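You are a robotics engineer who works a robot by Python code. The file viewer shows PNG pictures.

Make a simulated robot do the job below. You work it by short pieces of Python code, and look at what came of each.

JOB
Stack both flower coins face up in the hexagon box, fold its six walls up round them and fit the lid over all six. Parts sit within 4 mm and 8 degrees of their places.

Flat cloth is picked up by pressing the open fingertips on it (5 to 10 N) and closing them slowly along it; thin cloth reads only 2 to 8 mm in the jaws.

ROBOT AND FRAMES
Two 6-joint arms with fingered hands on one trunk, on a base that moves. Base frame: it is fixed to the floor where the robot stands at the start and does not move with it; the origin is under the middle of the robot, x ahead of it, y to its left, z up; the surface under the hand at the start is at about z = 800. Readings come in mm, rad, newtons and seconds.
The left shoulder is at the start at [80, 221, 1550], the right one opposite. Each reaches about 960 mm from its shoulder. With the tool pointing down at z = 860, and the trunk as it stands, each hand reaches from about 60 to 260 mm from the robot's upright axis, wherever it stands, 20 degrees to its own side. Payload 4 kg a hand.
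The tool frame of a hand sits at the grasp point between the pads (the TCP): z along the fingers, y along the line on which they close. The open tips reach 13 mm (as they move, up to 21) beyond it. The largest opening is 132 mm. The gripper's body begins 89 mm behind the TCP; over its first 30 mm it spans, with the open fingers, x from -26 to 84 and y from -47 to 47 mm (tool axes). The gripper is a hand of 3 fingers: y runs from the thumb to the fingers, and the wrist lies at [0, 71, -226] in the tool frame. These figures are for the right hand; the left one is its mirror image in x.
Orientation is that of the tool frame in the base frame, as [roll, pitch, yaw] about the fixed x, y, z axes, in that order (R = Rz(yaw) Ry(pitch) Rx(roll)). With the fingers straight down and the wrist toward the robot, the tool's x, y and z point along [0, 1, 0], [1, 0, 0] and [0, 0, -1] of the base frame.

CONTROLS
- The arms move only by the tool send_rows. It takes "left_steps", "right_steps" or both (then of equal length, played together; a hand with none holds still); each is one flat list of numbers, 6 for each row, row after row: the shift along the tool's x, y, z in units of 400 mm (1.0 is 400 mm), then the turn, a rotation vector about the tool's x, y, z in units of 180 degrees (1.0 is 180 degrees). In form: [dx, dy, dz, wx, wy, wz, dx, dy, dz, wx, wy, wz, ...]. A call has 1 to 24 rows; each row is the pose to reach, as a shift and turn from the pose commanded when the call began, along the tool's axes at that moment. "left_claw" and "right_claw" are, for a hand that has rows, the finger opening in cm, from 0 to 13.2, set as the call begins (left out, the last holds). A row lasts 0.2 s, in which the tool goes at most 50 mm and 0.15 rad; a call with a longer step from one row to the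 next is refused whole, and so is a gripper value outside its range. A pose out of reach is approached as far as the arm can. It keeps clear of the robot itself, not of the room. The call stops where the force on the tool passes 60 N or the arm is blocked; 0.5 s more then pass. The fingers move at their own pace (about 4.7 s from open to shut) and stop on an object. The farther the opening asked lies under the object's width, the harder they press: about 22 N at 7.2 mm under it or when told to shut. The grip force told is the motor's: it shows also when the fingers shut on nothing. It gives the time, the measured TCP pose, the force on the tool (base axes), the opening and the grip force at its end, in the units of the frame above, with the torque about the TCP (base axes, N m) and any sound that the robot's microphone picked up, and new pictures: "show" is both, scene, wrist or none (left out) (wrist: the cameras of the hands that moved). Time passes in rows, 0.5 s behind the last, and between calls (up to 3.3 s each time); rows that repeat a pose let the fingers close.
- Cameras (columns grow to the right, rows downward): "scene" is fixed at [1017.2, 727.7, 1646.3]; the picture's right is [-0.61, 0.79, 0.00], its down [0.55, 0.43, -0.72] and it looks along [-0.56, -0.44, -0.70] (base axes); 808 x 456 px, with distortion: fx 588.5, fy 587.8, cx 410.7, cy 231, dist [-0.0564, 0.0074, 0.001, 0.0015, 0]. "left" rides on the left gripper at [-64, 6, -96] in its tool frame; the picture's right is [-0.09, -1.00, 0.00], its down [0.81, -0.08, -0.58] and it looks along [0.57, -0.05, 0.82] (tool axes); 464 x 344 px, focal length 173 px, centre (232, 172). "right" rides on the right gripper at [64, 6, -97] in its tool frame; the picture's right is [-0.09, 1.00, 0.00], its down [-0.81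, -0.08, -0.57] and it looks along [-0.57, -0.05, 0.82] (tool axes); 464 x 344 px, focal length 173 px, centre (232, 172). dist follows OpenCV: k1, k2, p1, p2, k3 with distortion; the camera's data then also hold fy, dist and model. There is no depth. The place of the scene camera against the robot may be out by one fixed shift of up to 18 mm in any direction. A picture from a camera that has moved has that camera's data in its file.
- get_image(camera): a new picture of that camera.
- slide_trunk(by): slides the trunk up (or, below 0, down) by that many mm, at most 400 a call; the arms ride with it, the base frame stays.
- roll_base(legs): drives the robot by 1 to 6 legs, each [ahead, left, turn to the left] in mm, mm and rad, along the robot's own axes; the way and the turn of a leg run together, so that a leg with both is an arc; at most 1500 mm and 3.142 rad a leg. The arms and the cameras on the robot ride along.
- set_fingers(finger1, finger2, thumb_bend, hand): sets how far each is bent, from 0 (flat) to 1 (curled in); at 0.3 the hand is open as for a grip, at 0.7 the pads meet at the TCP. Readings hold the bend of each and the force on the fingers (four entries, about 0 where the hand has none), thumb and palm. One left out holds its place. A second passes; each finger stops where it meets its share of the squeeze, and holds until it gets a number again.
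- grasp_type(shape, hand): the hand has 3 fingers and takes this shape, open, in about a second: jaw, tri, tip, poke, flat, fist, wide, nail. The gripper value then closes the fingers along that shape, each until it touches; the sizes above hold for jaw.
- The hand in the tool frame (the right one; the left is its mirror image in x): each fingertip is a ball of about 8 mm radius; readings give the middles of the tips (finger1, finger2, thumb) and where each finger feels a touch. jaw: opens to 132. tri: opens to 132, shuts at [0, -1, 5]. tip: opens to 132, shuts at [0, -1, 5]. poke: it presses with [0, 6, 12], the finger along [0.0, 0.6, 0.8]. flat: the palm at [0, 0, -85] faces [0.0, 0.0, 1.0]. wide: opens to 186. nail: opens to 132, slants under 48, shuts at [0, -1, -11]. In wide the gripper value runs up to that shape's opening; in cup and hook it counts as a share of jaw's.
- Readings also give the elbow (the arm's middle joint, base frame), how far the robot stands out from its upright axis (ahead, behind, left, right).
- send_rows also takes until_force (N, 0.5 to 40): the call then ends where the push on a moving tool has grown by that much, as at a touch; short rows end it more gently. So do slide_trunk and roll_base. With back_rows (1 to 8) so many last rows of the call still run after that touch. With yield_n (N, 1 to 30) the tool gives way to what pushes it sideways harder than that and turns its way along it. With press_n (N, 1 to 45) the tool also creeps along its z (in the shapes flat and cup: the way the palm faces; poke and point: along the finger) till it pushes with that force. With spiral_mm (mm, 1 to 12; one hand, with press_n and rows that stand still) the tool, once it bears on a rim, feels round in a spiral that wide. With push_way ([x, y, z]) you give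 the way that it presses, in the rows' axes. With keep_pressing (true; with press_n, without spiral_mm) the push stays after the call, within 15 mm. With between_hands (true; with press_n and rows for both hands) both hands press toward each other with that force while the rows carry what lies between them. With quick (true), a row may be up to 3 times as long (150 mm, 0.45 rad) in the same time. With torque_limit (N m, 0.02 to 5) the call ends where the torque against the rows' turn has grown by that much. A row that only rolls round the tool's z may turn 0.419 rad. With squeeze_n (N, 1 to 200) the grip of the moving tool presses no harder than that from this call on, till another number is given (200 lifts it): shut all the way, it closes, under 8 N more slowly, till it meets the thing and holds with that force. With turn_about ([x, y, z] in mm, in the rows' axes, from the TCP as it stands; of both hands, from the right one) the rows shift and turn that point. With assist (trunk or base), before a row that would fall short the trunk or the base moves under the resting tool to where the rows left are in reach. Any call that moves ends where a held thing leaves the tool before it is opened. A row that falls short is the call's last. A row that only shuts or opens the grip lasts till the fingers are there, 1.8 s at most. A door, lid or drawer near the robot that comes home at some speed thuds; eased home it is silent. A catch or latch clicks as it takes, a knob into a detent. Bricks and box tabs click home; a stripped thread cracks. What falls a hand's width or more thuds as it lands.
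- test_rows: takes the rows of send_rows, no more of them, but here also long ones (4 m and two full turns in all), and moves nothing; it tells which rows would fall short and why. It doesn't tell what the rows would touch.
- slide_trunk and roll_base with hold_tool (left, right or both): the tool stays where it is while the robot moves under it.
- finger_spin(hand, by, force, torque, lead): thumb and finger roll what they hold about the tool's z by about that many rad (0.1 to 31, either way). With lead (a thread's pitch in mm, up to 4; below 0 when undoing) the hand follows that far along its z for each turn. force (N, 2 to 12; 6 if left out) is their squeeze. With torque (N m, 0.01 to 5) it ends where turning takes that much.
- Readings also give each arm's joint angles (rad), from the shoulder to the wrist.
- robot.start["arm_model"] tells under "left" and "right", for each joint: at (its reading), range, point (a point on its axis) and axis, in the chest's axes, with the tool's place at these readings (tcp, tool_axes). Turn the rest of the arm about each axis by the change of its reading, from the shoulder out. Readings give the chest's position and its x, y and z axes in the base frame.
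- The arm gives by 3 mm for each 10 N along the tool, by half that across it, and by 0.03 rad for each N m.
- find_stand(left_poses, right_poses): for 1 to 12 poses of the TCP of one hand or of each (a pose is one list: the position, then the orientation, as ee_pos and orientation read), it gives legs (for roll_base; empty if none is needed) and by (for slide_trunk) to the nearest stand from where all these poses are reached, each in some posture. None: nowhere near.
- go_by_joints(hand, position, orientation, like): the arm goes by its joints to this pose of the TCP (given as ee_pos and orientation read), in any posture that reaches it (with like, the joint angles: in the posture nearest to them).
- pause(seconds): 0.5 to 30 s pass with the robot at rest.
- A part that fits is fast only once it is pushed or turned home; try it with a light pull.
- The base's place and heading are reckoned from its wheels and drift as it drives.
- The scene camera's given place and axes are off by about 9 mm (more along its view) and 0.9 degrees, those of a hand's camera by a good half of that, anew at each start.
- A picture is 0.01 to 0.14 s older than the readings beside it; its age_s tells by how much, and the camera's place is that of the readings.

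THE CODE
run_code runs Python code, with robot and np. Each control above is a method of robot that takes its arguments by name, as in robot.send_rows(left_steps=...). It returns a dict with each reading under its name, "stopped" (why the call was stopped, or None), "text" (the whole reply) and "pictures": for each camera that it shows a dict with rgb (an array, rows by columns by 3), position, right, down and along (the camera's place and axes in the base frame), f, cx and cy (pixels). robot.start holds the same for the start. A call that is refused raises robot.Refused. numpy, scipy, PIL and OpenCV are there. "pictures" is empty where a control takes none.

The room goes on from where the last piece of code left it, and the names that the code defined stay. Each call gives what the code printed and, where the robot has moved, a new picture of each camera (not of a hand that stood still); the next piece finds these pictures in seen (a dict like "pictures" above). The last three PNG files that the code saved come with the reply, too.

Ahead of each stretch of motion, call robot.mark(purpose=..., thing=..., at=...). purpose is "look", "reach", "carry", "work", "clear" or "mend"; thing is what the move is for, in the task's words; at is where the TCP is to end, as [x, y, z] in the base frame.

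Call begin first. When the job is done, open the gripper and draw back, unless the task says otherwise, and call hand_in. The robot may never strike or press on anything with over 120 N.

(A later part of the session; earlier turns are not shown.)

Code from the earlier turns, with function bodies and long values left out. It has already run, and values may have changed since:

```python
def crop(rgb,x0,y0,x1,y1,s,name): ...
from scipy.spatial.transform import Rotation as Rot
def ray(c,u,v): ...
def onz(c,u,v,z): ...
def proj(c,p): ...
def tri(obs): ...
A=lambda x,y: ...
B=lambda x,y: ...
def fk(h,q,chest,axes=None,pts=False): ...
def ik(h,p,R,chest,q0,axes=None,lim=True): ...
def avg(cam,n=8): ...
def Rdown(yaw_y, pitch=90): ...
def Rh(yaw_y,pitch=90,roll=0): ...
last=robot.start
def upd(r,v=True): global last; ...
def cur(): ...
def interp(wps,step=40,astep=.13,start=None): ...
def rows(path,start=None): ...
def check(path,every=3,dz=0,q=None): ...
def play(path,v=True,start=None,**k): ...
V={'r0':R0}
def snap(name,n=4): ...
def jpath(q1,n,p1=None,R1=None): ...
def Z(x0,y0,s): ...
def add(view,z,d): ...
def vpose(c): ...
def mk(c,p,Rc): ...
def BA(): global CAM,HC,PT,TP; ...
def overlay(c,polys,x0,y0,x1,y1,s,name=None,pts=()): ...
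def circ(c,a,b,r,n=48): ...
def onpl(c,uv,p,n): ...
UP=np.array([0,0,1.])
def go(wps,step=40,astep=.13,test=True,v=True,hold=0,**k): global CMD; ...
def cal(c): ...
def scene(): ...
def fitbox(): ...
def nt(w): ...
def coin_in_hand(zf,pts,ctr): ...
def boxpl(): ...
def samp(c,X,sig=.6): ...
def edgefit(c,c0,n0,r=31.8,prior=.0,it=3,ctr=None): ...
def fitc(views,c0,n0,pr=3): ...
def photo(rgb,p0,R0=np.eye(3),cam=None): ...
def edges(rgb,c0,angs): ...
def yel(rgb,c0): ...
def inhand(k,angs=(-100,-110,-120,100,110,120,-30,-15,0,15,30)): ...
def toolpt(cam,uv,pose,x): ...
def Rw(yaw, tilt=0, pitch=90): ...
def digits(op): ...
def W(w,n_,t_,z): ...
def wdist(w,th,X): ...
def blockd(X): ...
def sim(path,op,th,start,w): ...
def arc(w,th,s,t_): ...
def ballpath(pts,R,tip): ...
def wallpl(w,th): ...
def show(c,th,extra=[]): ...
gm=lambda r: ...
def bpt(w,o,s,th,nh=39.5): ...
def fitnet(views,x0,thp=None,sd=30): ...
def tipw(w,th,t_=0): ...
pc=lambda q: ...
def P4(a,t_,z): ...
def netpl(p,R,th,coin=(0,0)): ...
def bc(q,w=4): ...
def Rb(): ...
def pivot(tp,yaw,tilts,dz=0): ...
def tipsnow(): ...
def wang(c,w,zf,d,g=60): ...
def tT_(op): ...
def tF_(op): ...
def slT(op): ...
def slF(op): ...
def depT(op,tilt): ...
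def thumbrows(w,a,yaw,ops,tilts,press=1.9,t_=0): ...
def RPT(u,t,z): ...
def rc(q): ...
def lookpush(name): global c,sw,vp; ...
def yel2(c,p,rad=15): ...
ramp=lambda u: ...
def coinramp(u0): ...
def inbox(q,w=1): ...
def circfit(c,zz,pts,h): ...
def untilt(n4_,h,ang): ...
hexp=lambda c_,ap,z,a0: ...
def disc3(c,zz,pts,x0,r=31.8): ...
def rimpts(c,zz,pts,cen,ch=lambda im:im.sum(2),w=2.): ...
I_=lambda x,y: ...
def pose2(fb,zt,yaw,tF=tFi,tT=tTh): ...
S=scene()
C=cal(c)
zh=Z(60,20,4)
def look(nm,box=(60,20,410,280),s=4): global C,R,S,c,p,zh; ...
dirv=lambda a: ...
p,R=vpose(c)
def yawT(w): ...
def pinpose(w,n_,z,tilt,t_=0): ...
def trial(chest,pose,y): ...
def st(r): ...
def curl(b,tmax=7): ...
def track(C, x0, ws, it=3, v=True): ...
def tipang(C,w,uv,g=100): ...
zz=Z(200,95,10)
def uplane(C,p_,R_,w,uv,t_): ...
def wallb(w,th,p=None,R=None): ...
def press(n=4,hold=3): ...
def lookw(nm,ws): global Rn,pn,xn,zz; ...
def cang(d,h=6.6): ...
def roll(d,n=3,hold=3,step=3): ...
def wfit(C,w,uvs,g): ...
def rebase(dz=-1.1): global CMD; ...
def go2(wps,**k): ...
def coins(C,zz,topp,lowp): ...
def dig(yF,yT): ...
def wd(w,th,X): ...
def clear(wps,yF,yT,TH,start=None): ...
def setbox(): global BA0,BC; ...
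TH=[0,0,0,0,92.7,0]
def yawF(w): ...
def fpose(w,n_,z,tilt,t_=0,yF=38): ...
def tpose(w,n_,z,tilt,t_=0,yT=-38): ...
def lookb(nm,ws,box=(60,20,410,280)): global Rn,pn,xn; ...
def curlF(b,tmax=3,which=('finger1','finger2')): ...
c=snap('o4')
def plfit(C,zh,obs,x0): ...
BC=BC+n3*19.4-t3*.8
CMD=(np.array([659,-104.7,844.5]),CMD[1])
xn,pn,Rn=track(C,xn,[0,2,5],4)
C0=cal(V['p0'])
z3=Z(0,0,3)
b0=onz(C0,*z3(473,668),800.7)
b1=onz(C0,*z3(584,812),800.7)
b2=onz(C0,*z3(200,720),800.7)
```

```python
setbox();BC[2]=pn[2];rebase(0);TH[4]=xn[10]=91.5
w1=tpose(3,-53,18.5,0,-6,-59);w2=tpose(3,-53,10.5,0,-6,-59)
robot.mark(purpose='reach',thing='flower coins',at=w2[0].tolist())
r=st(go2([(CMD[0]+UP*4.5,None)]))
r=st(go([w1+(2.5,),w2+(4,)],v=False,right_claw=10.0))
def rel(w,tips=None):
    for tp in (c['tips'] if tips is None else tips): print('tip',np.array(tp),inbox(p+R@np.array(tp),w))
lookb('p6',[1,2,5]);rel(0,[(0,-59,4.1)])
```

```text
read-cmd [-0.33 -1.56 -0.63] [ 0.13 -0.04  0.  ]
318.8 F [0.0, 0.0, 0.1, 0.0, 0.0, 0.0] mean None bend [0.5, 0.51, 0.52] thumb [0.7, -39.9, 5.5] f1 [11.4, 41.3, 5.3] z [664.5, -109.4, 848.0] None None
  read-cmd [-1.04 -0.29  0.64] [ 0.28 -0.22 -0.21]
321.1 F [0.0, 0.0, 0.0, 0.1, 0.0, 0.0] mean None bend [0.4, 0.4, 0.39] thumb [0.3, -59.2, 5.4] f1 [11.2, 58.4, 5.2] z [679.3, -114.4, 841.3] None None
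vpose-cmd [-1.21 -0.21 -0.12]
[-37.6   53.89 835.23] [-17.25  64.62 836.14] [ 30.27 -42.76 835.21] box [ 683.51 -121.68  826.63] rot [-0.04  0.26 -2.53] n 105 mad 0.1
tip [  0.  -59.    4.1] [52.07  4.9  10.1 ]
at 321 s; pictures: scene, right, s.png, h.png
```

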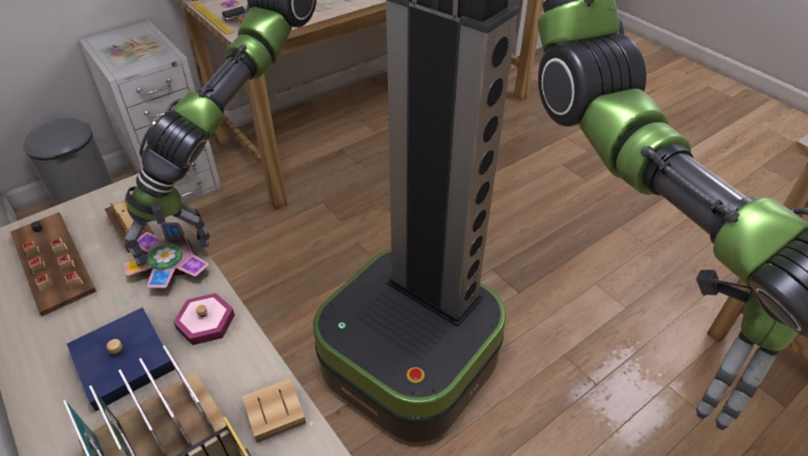

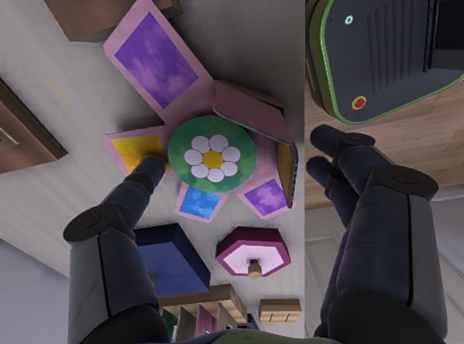

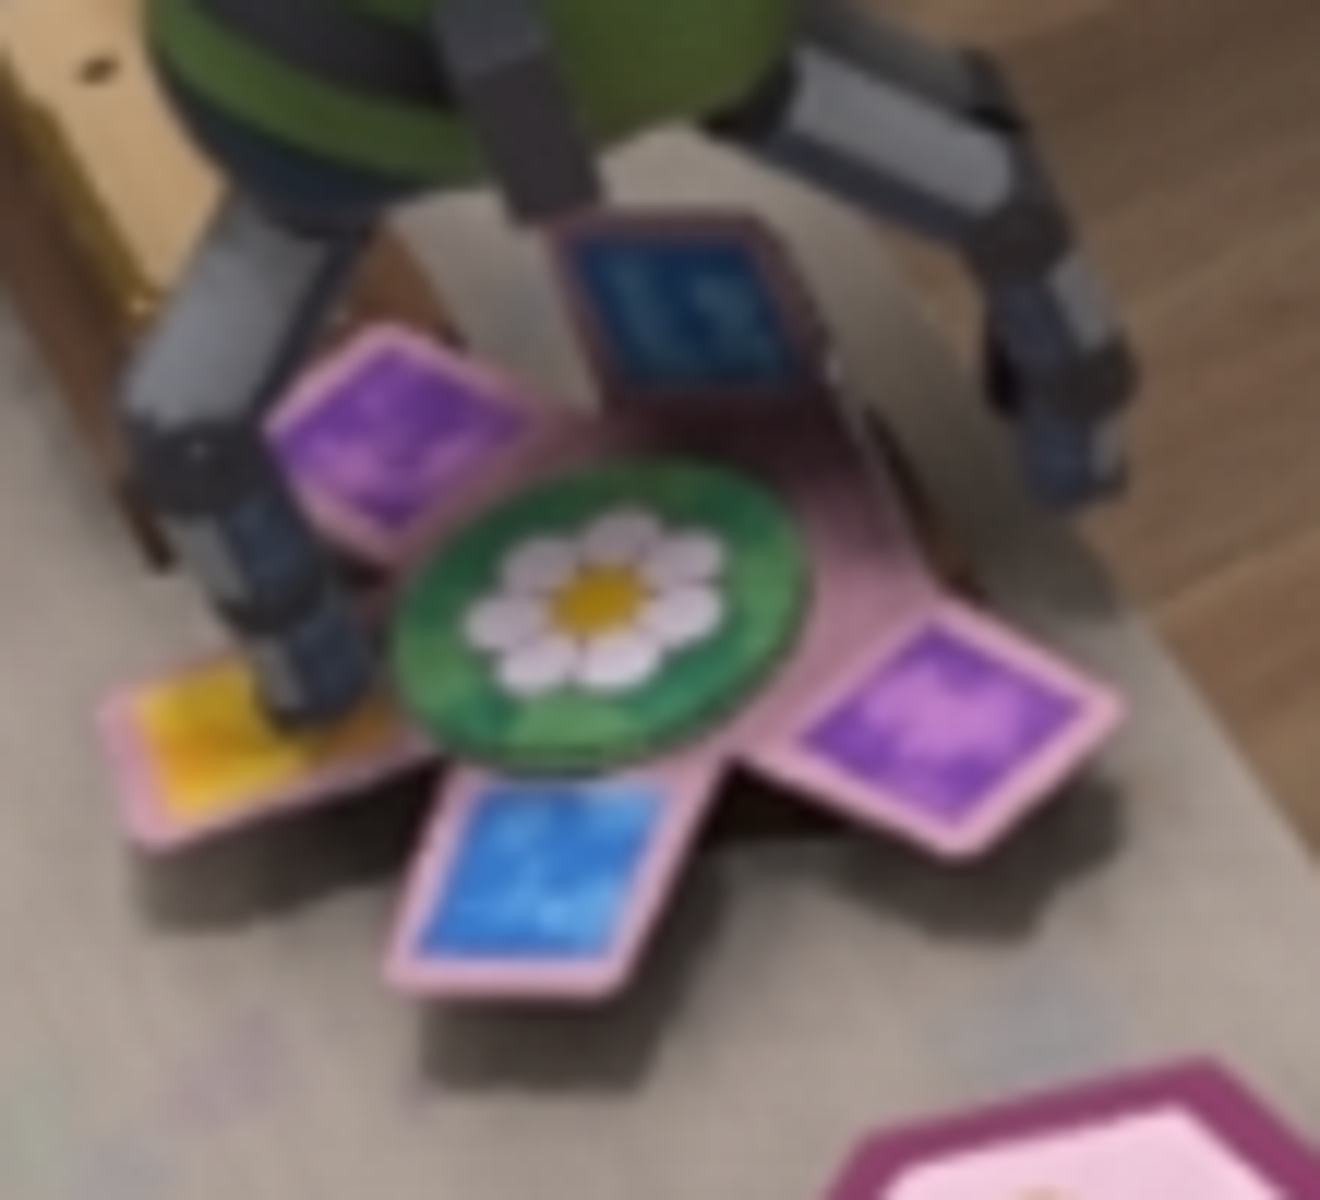

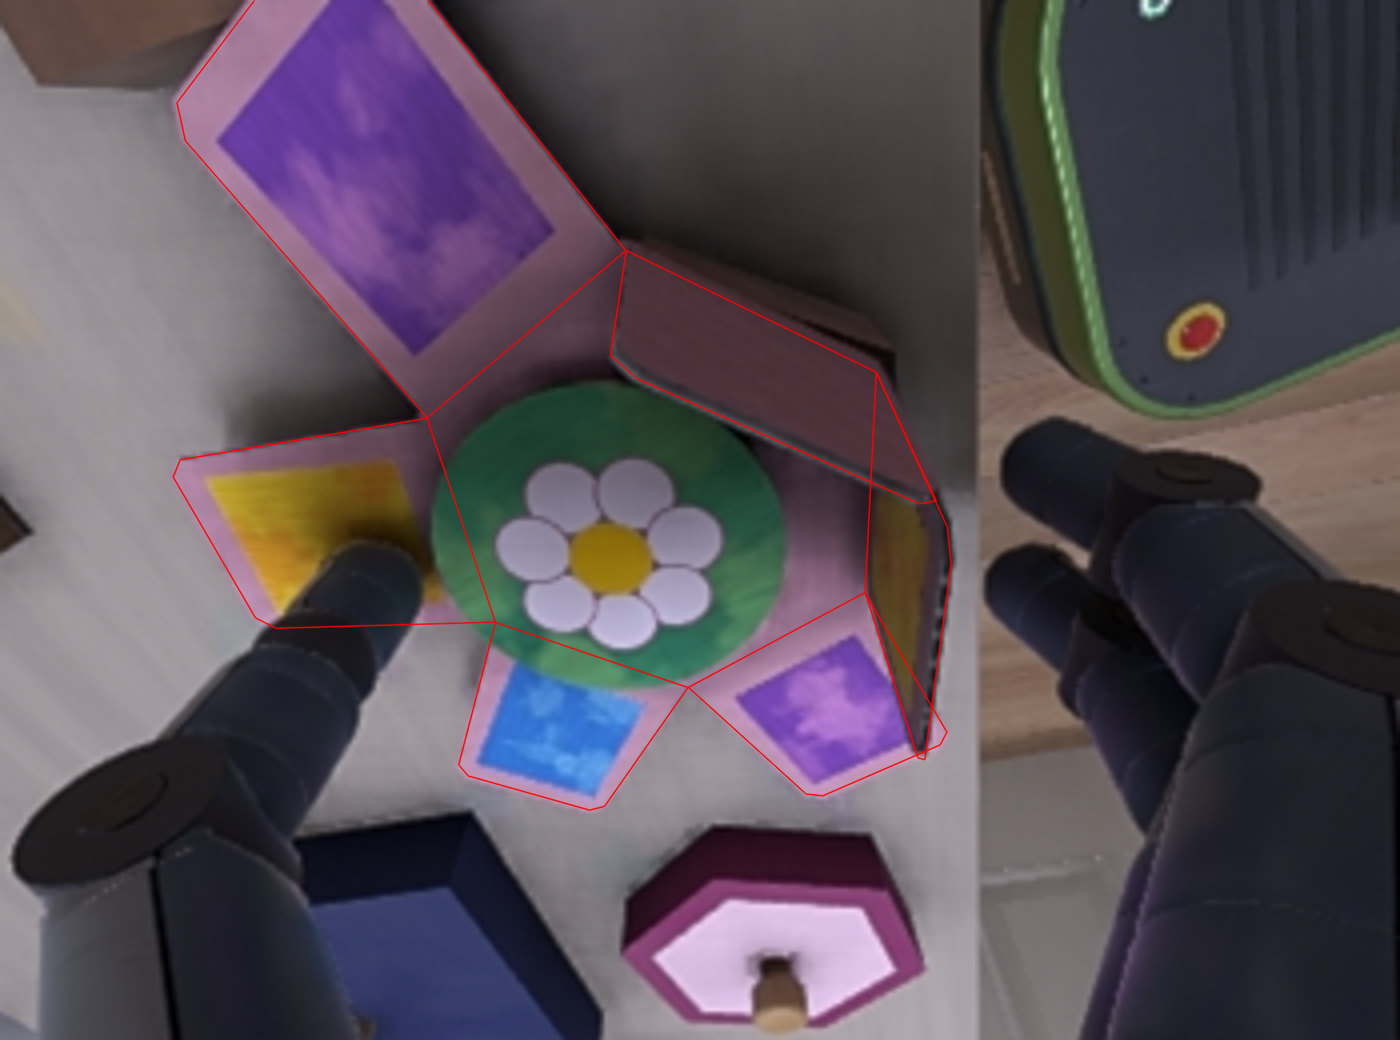

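```python
setbox();n,t=nt(0)
a=CMD[0]-n*3+t*1-UP*1.1;b=a-n*15.5
robot.mark(purpose='work',thing='flower coins',at=b.tolist())
r=st(go([(a,None,2),(b,None,2.5)],v=False))
lookb('p7',[0,2,5]);rel(0,[(0,-59,4.1)])
crop(C['rgb'],130,90,280,220,8,'a.png');zz=Z(130,90,8)
```

```text
read-cmd [ 1.31 -1.01 -1.16] [ 0.26 -0.27 -0.16]
323.3 F [0.0, 0.1, 0.0, 0.0, 1.0, 0.0] mean None bend [0.4, 0.4, 0.39] thumb [0.7, -60.3, 3.8] f1 [11.2, 58.4, 5.2] z [665.0, -107.0, 838.4] None None
vpose-cmd [ 1.03 -0.88 -1.79]
[-44.81  68.22 832.35] [-24.47  78.97 833.26] [ 23.38 -29.5  834.14] box [ 684.48 -122.49  826.27] rot [ 0.33  1.39 -2.23] n 98 mad 0.11
tip [  0.  -59.    4.1] [34.57  6.36  8.45]
at 323 s; pictures: scene, right, s.png, h.png, a.png
```

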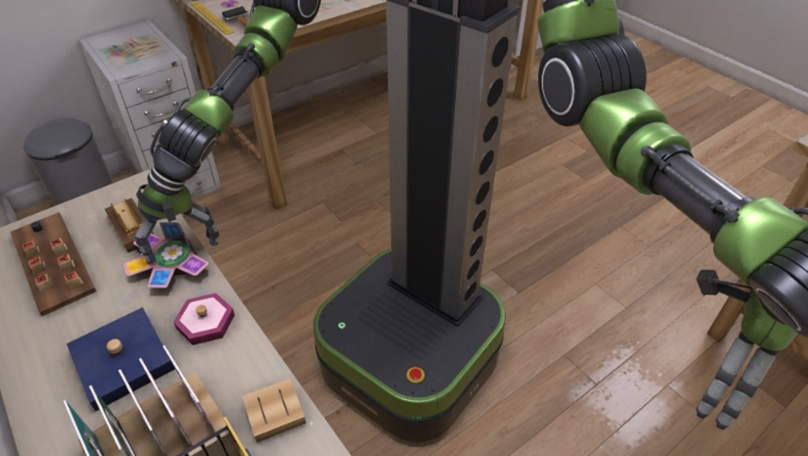

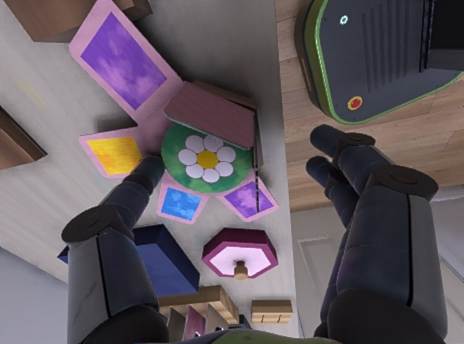

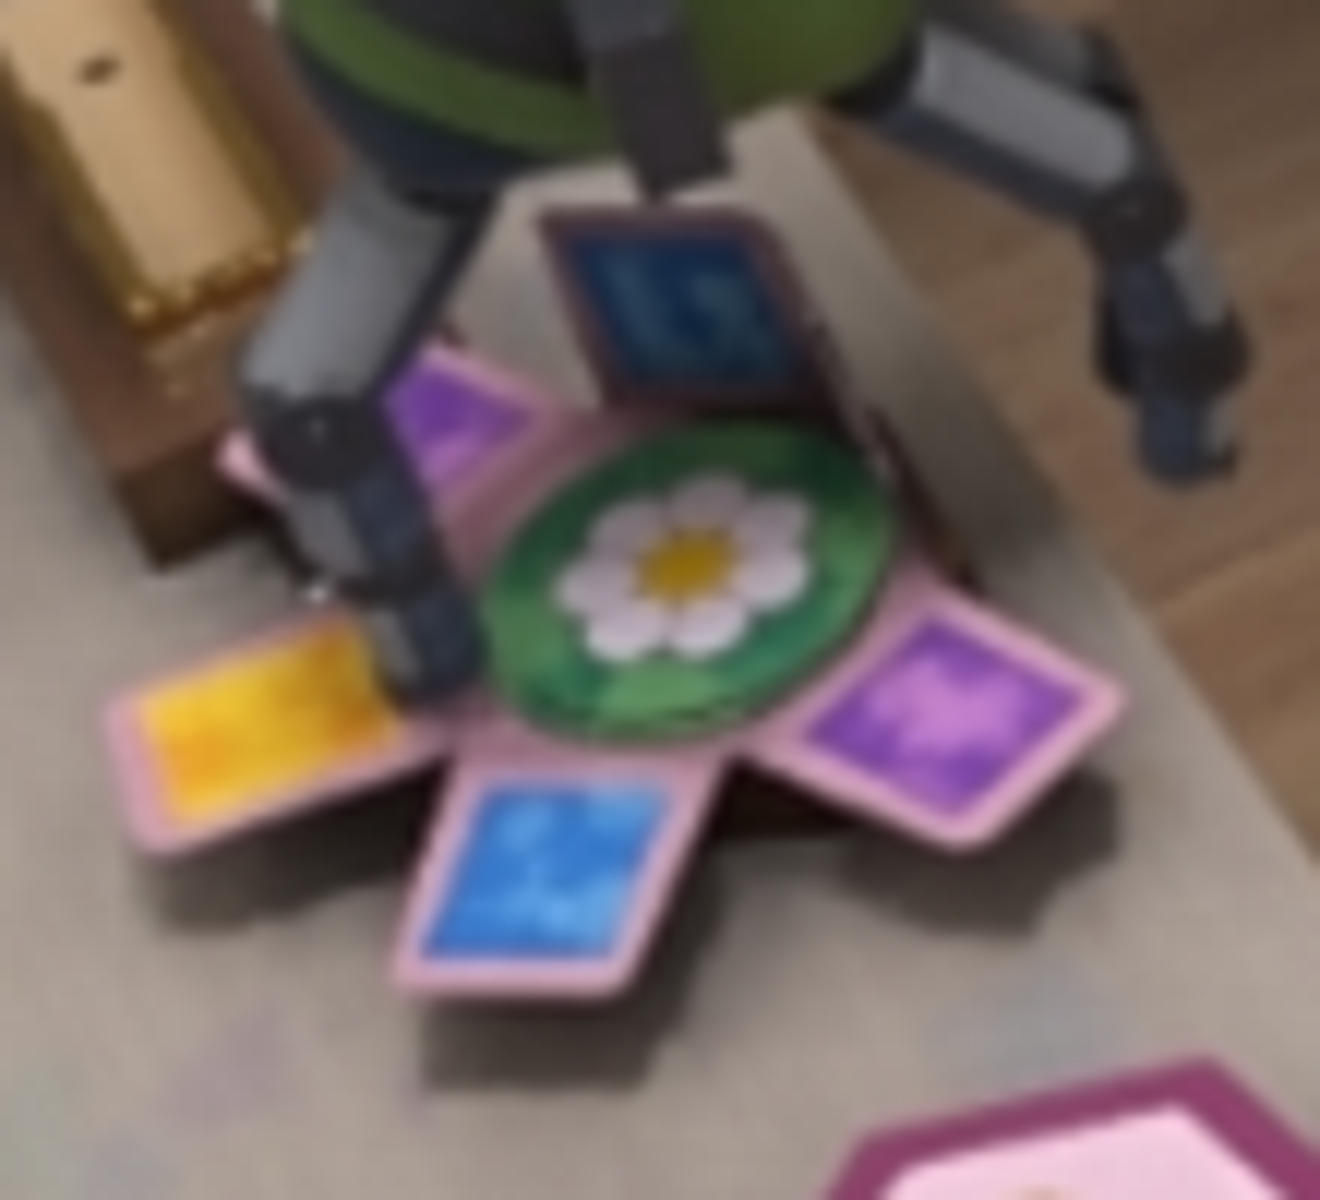

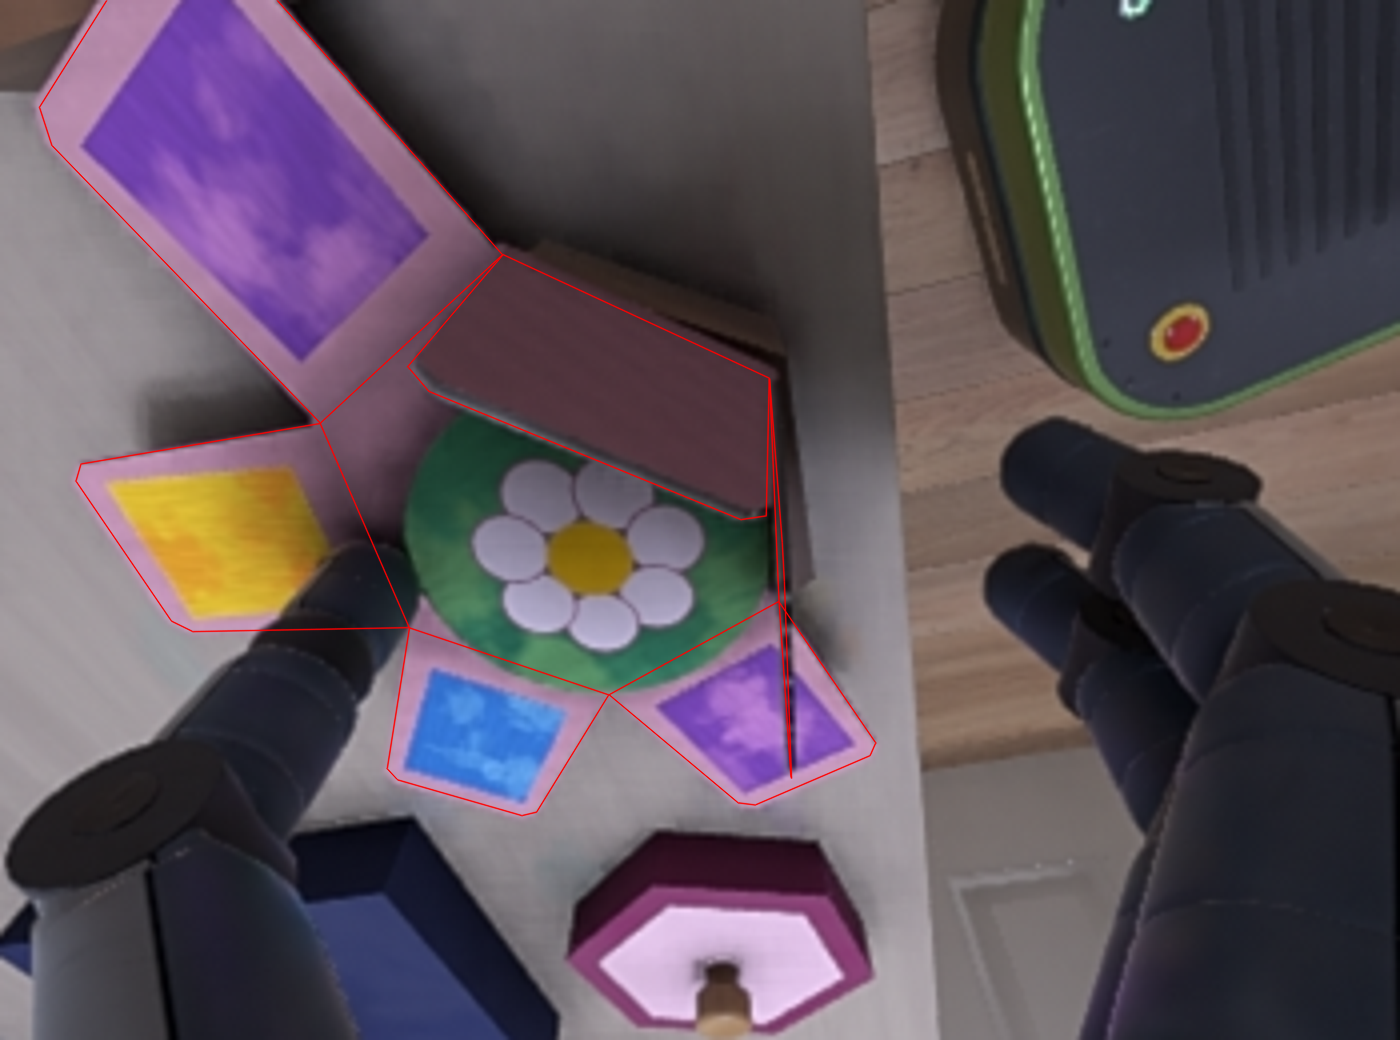

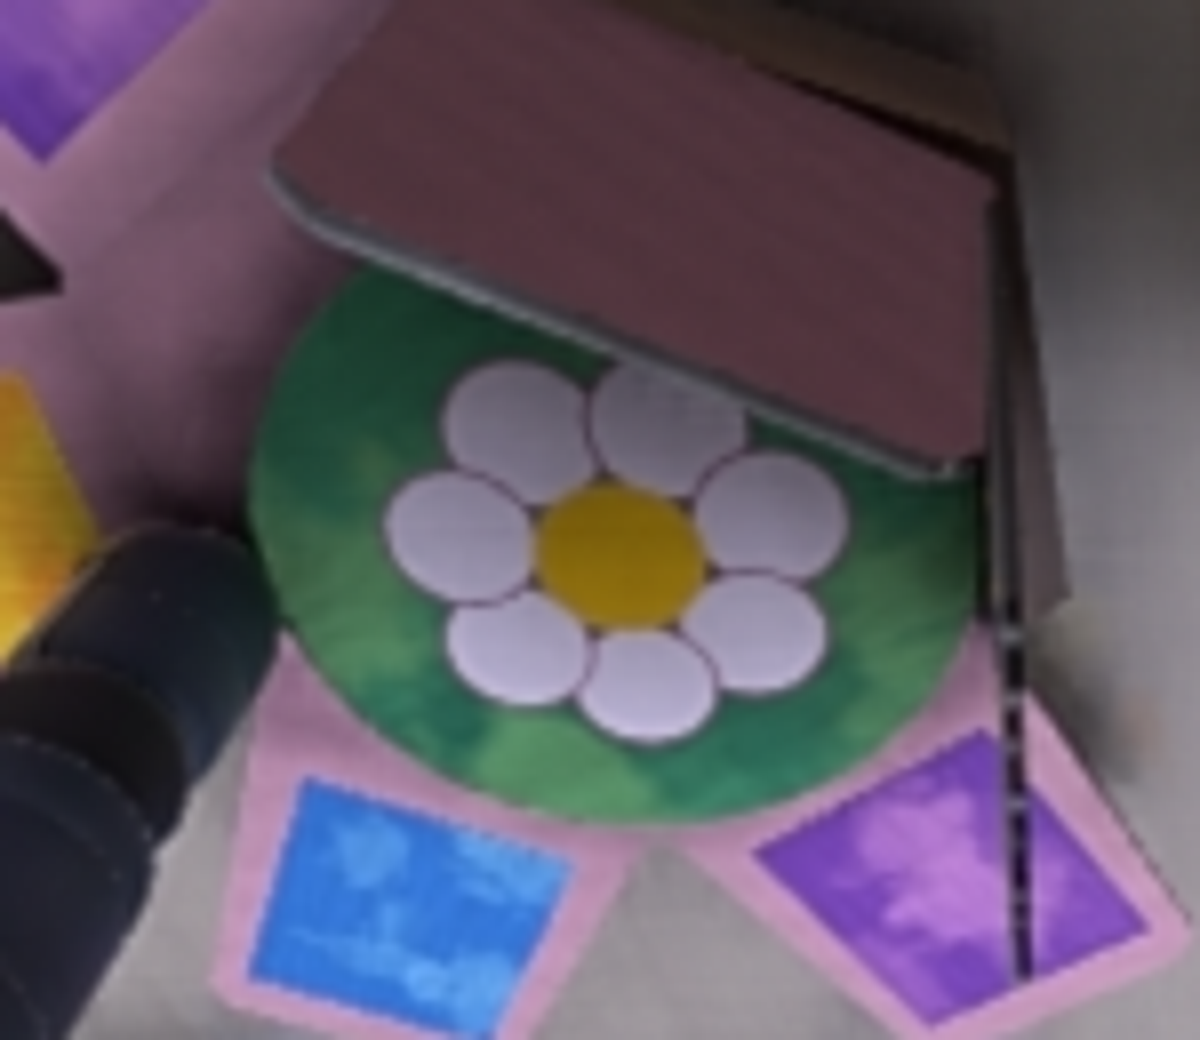

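```python
a=circfit(C,zz,[(365,268),(275,400),(252,520),(330,700),(480,795),(660,824),(830,780),(950,665)],6);print(a)
print('room',[round(-(a[0][0]*np.cos(np.radians(60*(w-1)))+a[0][1]*np.sin(np.radians(60*(w-1)))),1) for w in range(6)])
setbox();BC[:2]=[683.9,-122.0];BC[2]=826.4;rebase(0)
def hpose(w,n_,z,tilt,t_=0,yF=46): R=Rw(yawT(w),tilt);return W(w,n_,t_,BC[2]+z)-R@np.array([0,yF,5.]),R
n,t=nt(0)
w0=(CMD[0]+UP*5+n*1.5,None)
w1=hpose(0,-66,62,-12);w2=hpose(0,-15,64,-16);w3=hpose(0,31,42,-18)
clear([(w0[0],CMD[1]),w1,w2,w3],52,-53,TH)
robot.mark(purpose='reach',thing='wall of the hexagon box',at=hpose(0,22,14,-22)[0].tolist())
r=st(go2([w0]))
r=st(go([w1+(15,),w2+(20,),w3+(20,)],v=False,right_claw=7.6))
r=st(upd(robot.set_fingers(thumb_bend=.61,hand='right'),False))
lookb('p8',[0,1,5]);rel(0)
```

```text
(array([2.96, 5.96]), array([-0.05, -0.91, -0.12,  0.95,  0.04, -0.72, -0.48,  0.27]))
room [np.float64(3.7), np.float64(-3.0), np.float64(-6.6), np.float64(-3.7), np.float64(3.0), np.float64(6.6)]
0 walls [ 3.7 11.3 27.7 28.1 32.8 22.3] block 74 table 25.6 coin -5.0
1 walls [ 7.1 13.8 28.7 28.2 32.4 23.5] block 74 table 31.4 coin -0.2
2 walls [29.5 38.7 57.4  8.7 12.2 38.7] block 73 table 55.3 coin 26.8
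3 walls [21.8 38.1 51.3 15.2 14.8 38.1] block 70 table 30.0 coin 29.9
  read-cmd [-0.61  0.15  0.33] [ 0.16 -0.14 -0.11]
323.9 F [0.0, 0.0, 0.1, 0.0, 0.0, 0.1] mean None bend [0.4, 0.4, 0.39] thumb [-0.3, -59.1, 4.5] f1 [11.2, 58.4, 5.2] z [665.5, -107.3, 843.1] None None
  read-cmd [-0.34  0.5  -0.34] [-0.06  0.3  -0.06]
326.5 F [0.0, 0.0, 0.1, 0.1, 0.0, 0.1] mean None bend [0.47, 0.47, 0.46] thumb [0.1, -47.6, 4.7] f1 [11.9, 46.1, 5.1] z [754.0, -150.8, 858.6] None None
328.1 F [0.1, 0.1, 0.0, 0.0, 0.1, 0.1] mean [0.2, -0.13, 0.09] bend [0.47, 0.47, 0.6] thumb [0.0, -24.3, 3.2] f1 [11.9, 46.1, 5.1] z [753.6, -150.9, 859.4] None None
vpose-cmd [-0.73  0.18  0.36]
[  4.74 -32.09 868.94] [ 25.21 -20.14 868.76] [ 48.66 -84.63 848.66] box [ 682.34 -121.73  826.  ] rot [ 0.01  0.48 -1.96] n 108 mad 0.07
tip [11.9 46.1  5.1] [ 31.3  -11.86  43.16]
tip [-11.8  46.2   5.2] [31.3  11.84 43.04]
tip [  0.  -24.3   3.2] [98.98 -0.37 23.44]
at 328 s; pictures: scene, right, s.png, h.png
```

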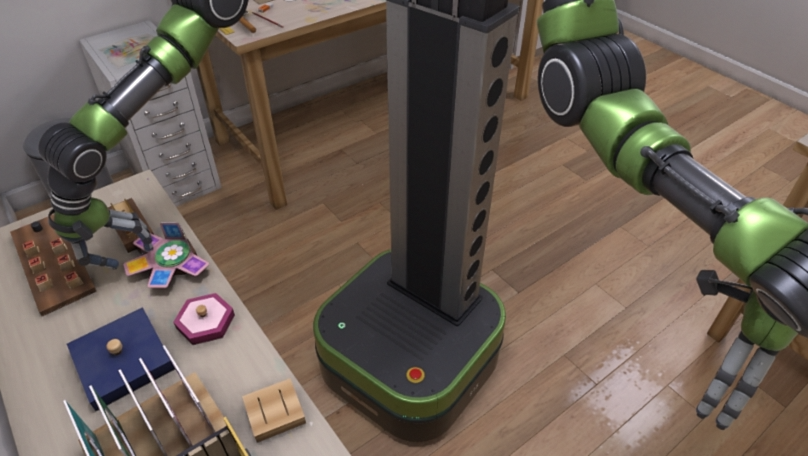

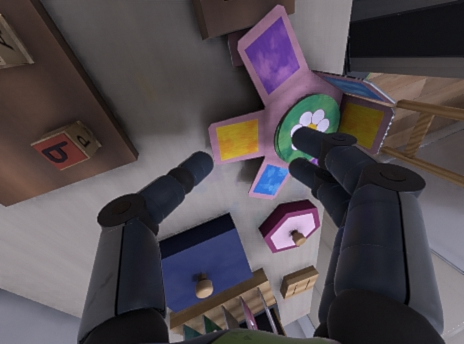

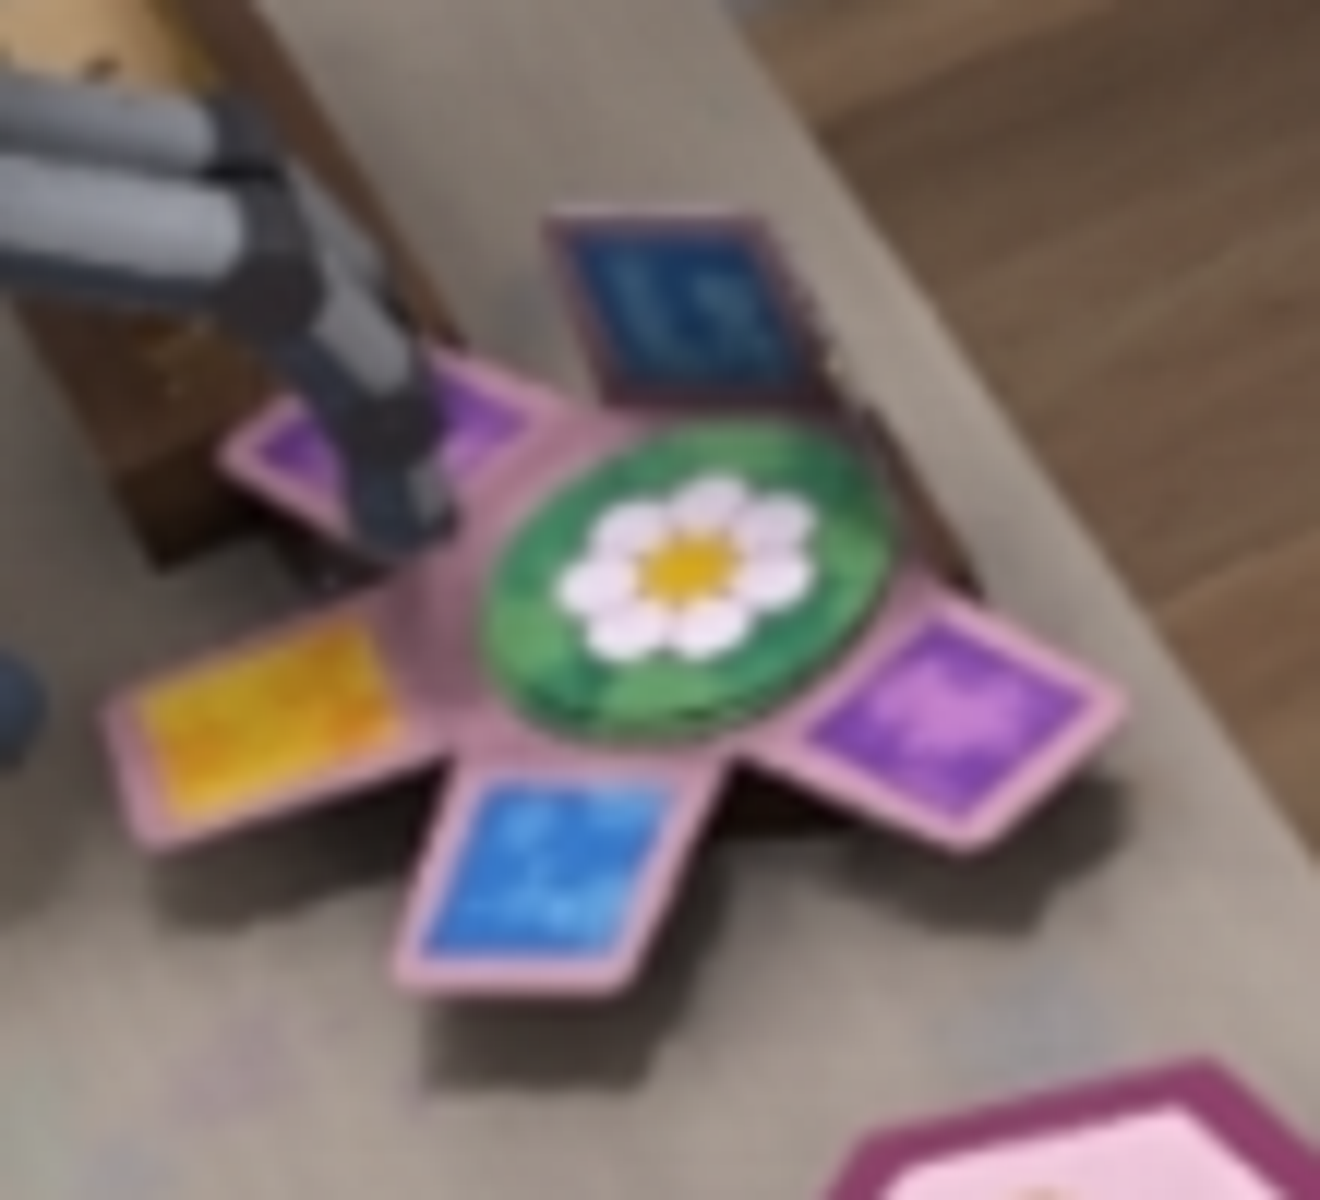

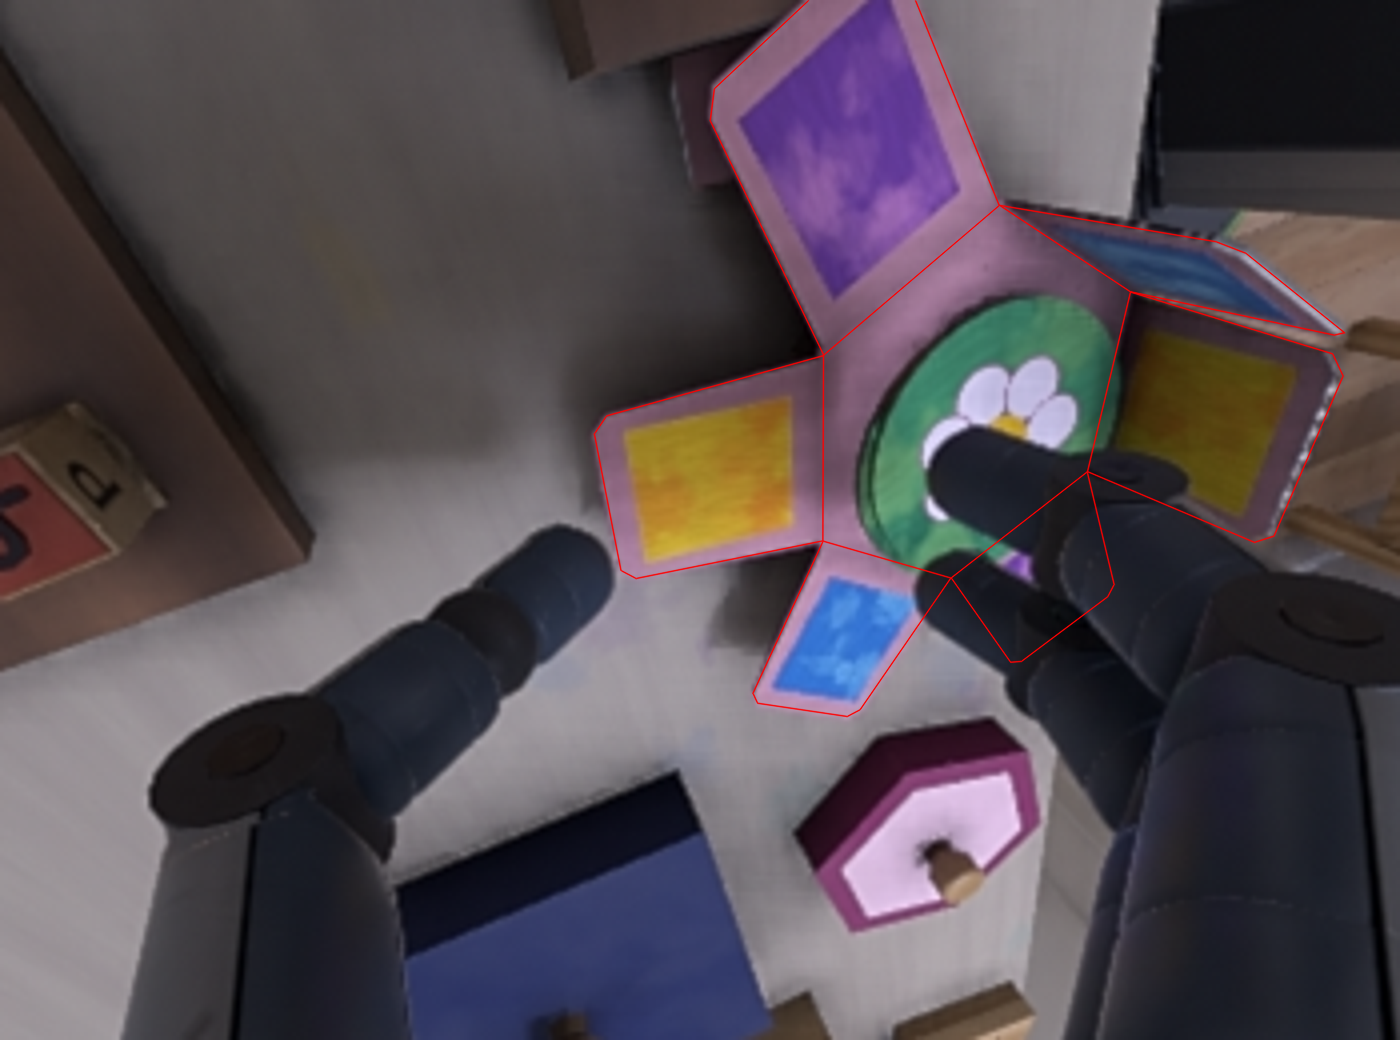

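```python
print(coins(C,zh,[(1040,297),(1100,322),(1122,390),(960,325),(900,395),(876,480),(890,545)],[(864,470),(864,510),(875,545)]))
setbox();BC[:2]=[682.7,-121.8];BC[2]=826.2;rebase(0)
ws=[hpose(0,33,25,-22.5,4),hpose(0,30,18.7,-22.5,4),hpose(0,20.5,16.8,-22.5,4)]
clear(ws,46,-24,TH)
r=st(go([ws[0]+(8,),ws[1]+(4,),ws[2]+(4,)],v=False))
r=press(4)
r=st(upd(robot.pause(seconds=.5),False))
lookb('p9',[1,5]);rel(0)
```

```text
top (array([2.67, 5.47]), array([-0.16, -0.26,  0.54,  0.54,  0.13, -0.49,  0.58])) low (array([6.36, 6.37]), array([ 0.1 , -0.19,  0.1 ]))
top room per wall [np.float64(3.4), np.float64(-2.7), np.float64(-6.1), np.float64(-3.4), np.float64(2.7), np.float64(6.1)]
low room per wall [np.float64(2.3), np.float64(-6.4), np.float64(-8.7), np.float64(-2.3), np.float64(6.4), np.float64(8.7)]
(array([2.67, 5.47]), array([6.36, 6.37]))
0 walls [ 3.7 17.9 41.5 56.  35.3 20.7] block 64 table 16.6 coin 11.0
1 walls [ 2.4 12.5 36.6 54.6 34.8 16.3] block 62 table 10.3 coin 4.7
2 walls [-2.7 12.6 30.  45.2 29.  16.6] block 62 table 8.4 coin 2.8
right hand would fall short: row 4, 5, 6 (row 4: the arm is stretched; short by 5.0 mm and 0.0 rad; another posture of the arm reaches the last pose; with assist the robot looks for a place from which the rows are in reach)
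right fingertips at the last pose, as now bent (base frame): [[698.0, -137.0, 844.0], [707.0, -114.0, 844.0], [763.0, -150.0, 818.0]]
0 [ 754. -150.  852.] [-0.    0.53  0.    0.61 -0.18 -0.82 -2.65] 0.0
2 [ 756. -147.  838.] [ 0.    0.72  0.    0.21 -0.19 -0.64 -2.62] 3.6
4 [ 753. -146.  832.] [ 0.    0.71  0.    0.21 -0.2  -0.63 -2.61] 5.3
6 [ 747. -144.  831.] [-0.    0.7   0.    0.21 -0.2  -0.63 -2.61] 2.8
7 [ 744. -143.  830.] [-0.01  0.7   0.    0.21 -0.2  -0.63 -2.61] 1.6
Traceback (most recent call last):
  File "code150", line 5, in <module>
    r=st(go([ws[0]+(8,),ws[1]+(4,),ws[2]+(4,)],v=False))
         ~~^^^^^^^^^^^^^^^^^^^^^^^^^^^^^^^^^^^^^^^^^^^^
  File "code15", line 8, in go
    if not t['text'].startswith('every row'): print(t['text']);check(path,2);raise RuntimeError('out of reach')
                                                                             ^^^^^^^^^^^^^^^^^^^^^^^^^^^^^^^^^^
RuntimeError: out of reach
at 328 s; pictures: scene
```

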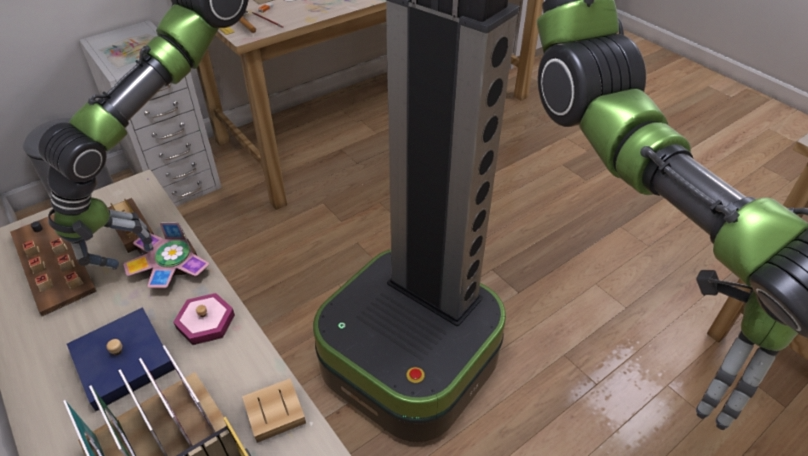

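```python
def reach(pose,yaw,chest):
    q=np.array(last['right_joint angles']);y0=np.degrees(np.arctan2(CMD[1][1,1],CMD[1][0,1]));y0=y0 if y0>-176 else y0+360
    for a in np.linspace(y0,yaw,10): q,e=ik('right',pose[0],Rot.from_euler('z',a-yaw,degrees=True).as_matrix()@pose[1],np.array(chest,float),q,last['chest axes'],lim=False)
    return q,e
print([j['range'] for j in robot.start['arm_model']['right']['joints']] if 'joints' in robot.start['arm_model']['right'] else robot.start['arm_model']['right'].keys())
ch=np.array(last['chest position'])
for zc in(1530,1495):
    print(zc)
    for nm,ps,y in [('0h',hpose(0,30,18,-22.5),yawT(0)),('0r',hpose(0,20,16,20),yawT(0)),('0f',hpose(0,-12,16,0,0,37),yawT(0)),('5F',fpose(5,97,-8,20)[:1][0:1]+(fpose(5,97,-8,20)[1],),yawF(5)),('5h',hpose(5,30,18,-22.5),yawT(5)),('5r',hpose(5,20,16,15),yawT(5)),('5up',hpose(5,-12,66,0),yawT(5)),('2h',hpose(2,30,18,-22.5),yawT(2)),('2r',hpose(2,20,16,15),yawT(2)),('2up',hpose(2,-12,66,0),yawT(2)),('1h',hpose(1,50,18,-22.5),-143),('1r',hpose(1,40,16,20),-143),('mid',(np.array([690,-110,900.]),Rw(0,-10)),0)]:
        q,e=reach(ps,y,[ch[0],ch[1],zc]);print(' ',nm,round(y),q,round(e,1))
```

```text
dict_keys(['at', 'range', 'point', 'axis', 'slides', 'tcp', 'tool_axes'])
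1530
  0h 158 [ 0.01  0.53  0.    0.68 -0.14 -0.92 -2.7 ] 0.0
  0r 158 [-0.17  0.    0.    1.37 -0.93 -0.61 -2.01] 0.0
  0f 158 [-0.12  0.07  0.    1.35 -0.43 -0.84 -2.44] 0.0
  5F -82 [ 0.36  0.84  0.   -0.14  0.88 -1.45  0.61] 0.0
  5h 98 [ 0.14  0.25  0.    1.11 -0.31 -1.28 -1.77] 0.0
  5r 98 [-0.22  0.21  0.    1.14 -0.96 -1.51 -1.34] 0.0
  5up 98 [-0.16  0.16  0.    1.4  -0.7  -1.57 -1.55] 0.0
  2h -82 [-0.29  0.21  0.    1.16  0.31 -1.34  1.65] 0.0
  2r -82 [ 0.07  0.23  0.    1.1   0.93 -1.6   1.26] 0.0
  2up -82 [ 0.01  0.17  0.    1.38  0.69 -1.65  1.44] 0.0
  1h -143 [-0.19  0.6   0.    0.55  0.18 -0.88  2.58] 0.0
  1r -143 [ 0.02  1.1   0.   -0.87  2.36 -0.88  0.18] 0.0
  mid 0 [-0.09  0.27  0.    1.28  0.05 -2.07  0.1 ] 0.0
1495
  0h 158 [ 0.01  0.46  0.    0.9  -0.13 -1.08 -2.72] 0.0
  0r 158 [-0.17 -0.02  0.    1.5  -0.82 -0.68 -2.15] 0.0
  0f 158 [-0.12  0.05  0.    1.48 -0.4  -0.94 -2.5 ] 0.0
  5F -82 [ 0.36  0.41  0.    0.84  0.9  -1.81  1.04] 0.0
  5h 98 [ 0.14  0.22  0.    1.25 -0.3  -1.4  -1.81] 0.0
  5r 98 [-0.22  0.18  0.    1.29 -0.96 -1.57 -1.44] 0.0
  5up 98 [-0.16  0.15  0.    1.51 -0.7  -1.65 -1.61] 0.0
  2h -82 [-0.29  0.18  0.    1.3   0.3  -1.44  1.69] 0.0
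  2r -82 [ 0.07  0.2   0.    1.25  0.94 -1.67  1.36] 0.0
  2up -82 [ 0.01  0.17  0.    1.49  0.7  -1.73  1.51] 0.0
  1h -143 [-0.19  0.51  0.    0.81  0.16 -1.06  2.61] 0.0
  1r -143 [ 0.02  1.2   0.   -1.01  2.38 -0.91  0.15] 0.0
  mid 0 [-0.09  0.26  0.    1.39  0.05 -2.18  0.11] 0.0
at 328 s; pictures: none, as the robot has not moved
```

```python
print(robot.start['arm_model']['right']['range'])
```

```text
[[-1.8675, 1.8675], [-1.15192, 2.16421], [0.0, 0.0], [0.03491, 2.56563], [-2.86234, 2.86234], [-2.00713, 2.00713], [-3.00197, 3.00197]]
at 328 s; pictures: none, as the robot has not moved
```

```python
r=upd(robot.slide_trunk(by=-40,hold_tool='right'),False);print(r['stopped'],r['right_ee_pos'],r['chest position'])
lookb('p9',[0,1,5]);rel(0)
BC[:2]=(BC[:2]+pn[:2])/2;rebase(0)
ws=[hpose(0,33,25,-22.5,4),hpose(0,30,19,-22.5,4),hpose(0,21,17.2,-22.5,4)]
r=st(go([ws[0]+(8,),ws[1]+(4,),ws[2]+(4,)],v=False))
r=press(4)
r=st(upd(robot.pause(seconds=.5),False))
lookb('p9',[1,5]);rel(0)
```

```text
None [753.5, -150.6, 859.7] [170.6, 72.0, 1528.6]
vpose-cmd [-0.11  0.35  0.39]
[  5.53 -32.66 869.3 ] [ 26.06 -20.81 869.15] [ 49.22 -85.41 849.05] box [ 682.49 -121.5   826.09] rot [ 0.04  0.5  -1.92] n 108 mad 0.08
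tip [11.9 46.1  5.1] [ 30.98 -11.86  43.45]
tip [-11.8  46.2   5.2] [31.   11.84 43.35]
tip [  0.  -24.3   3.2] [98.69 -0.4  23.79]
  read-cmd [ 1.27 -0.02 -0.12] [-0.08 -0.04  0.18]
331.5 F [0.0, 0.1, 0.1, 0.0, 0.0, 0.0] mean None bend [0.47, 0.47, 0.6] thumb [0.0, -24.3, 3.2] f1 [11.9, 46.1, 5.1] z [745.9, -142.8, 830.3] None None
  read-cmd [ 0.57 -0.02 -5.62] [-0.13 -0.02  0.13]
332.7 F [1.2, 1.7, 0.0, 0.0, 0.0, 0.0] mean [0.37, -0.42, 0.38] bend [0.47, 0.47, 0.6] thumb [0.0, -24.3, 3.2] f1 [11.9, 46.1, 5.1] z [745.2, -142.8, 824.8] 4 None
333.2 F [1.5, 2.3, 0.0, 0.0, 0.0, 0.0] mean [0.52, -0.6, 2.86] bend [0.46, 0.46, 0.6] thumb [0.0, -24.3, 3.2] f1 [12.1, 47.1, 4.3] z [745.5, -143.1, 824.5] 4 None
vpose-cmd [ 0.07  0.21 -5.58]
[  3.28 -21.54 839.01] [ 24.41  -8.75 838.1 ] [ 46.97 -72.88 812.52] box [ 678.21 -119.49  825.91] rot [-0.34  0.37 -1.  ] n 54 mad 0.1
tip [12.1 47.1  4.3] [24.98 -8.79 13.13]
tip [-12.6  47.2   5.3] [24.88 15.92 12.42]
tip [  0.  -24.3   3.2] [ 91.58   2.48 -13.  ]
at 333 s; pictures: scene, right, left, s.png, h.png
```

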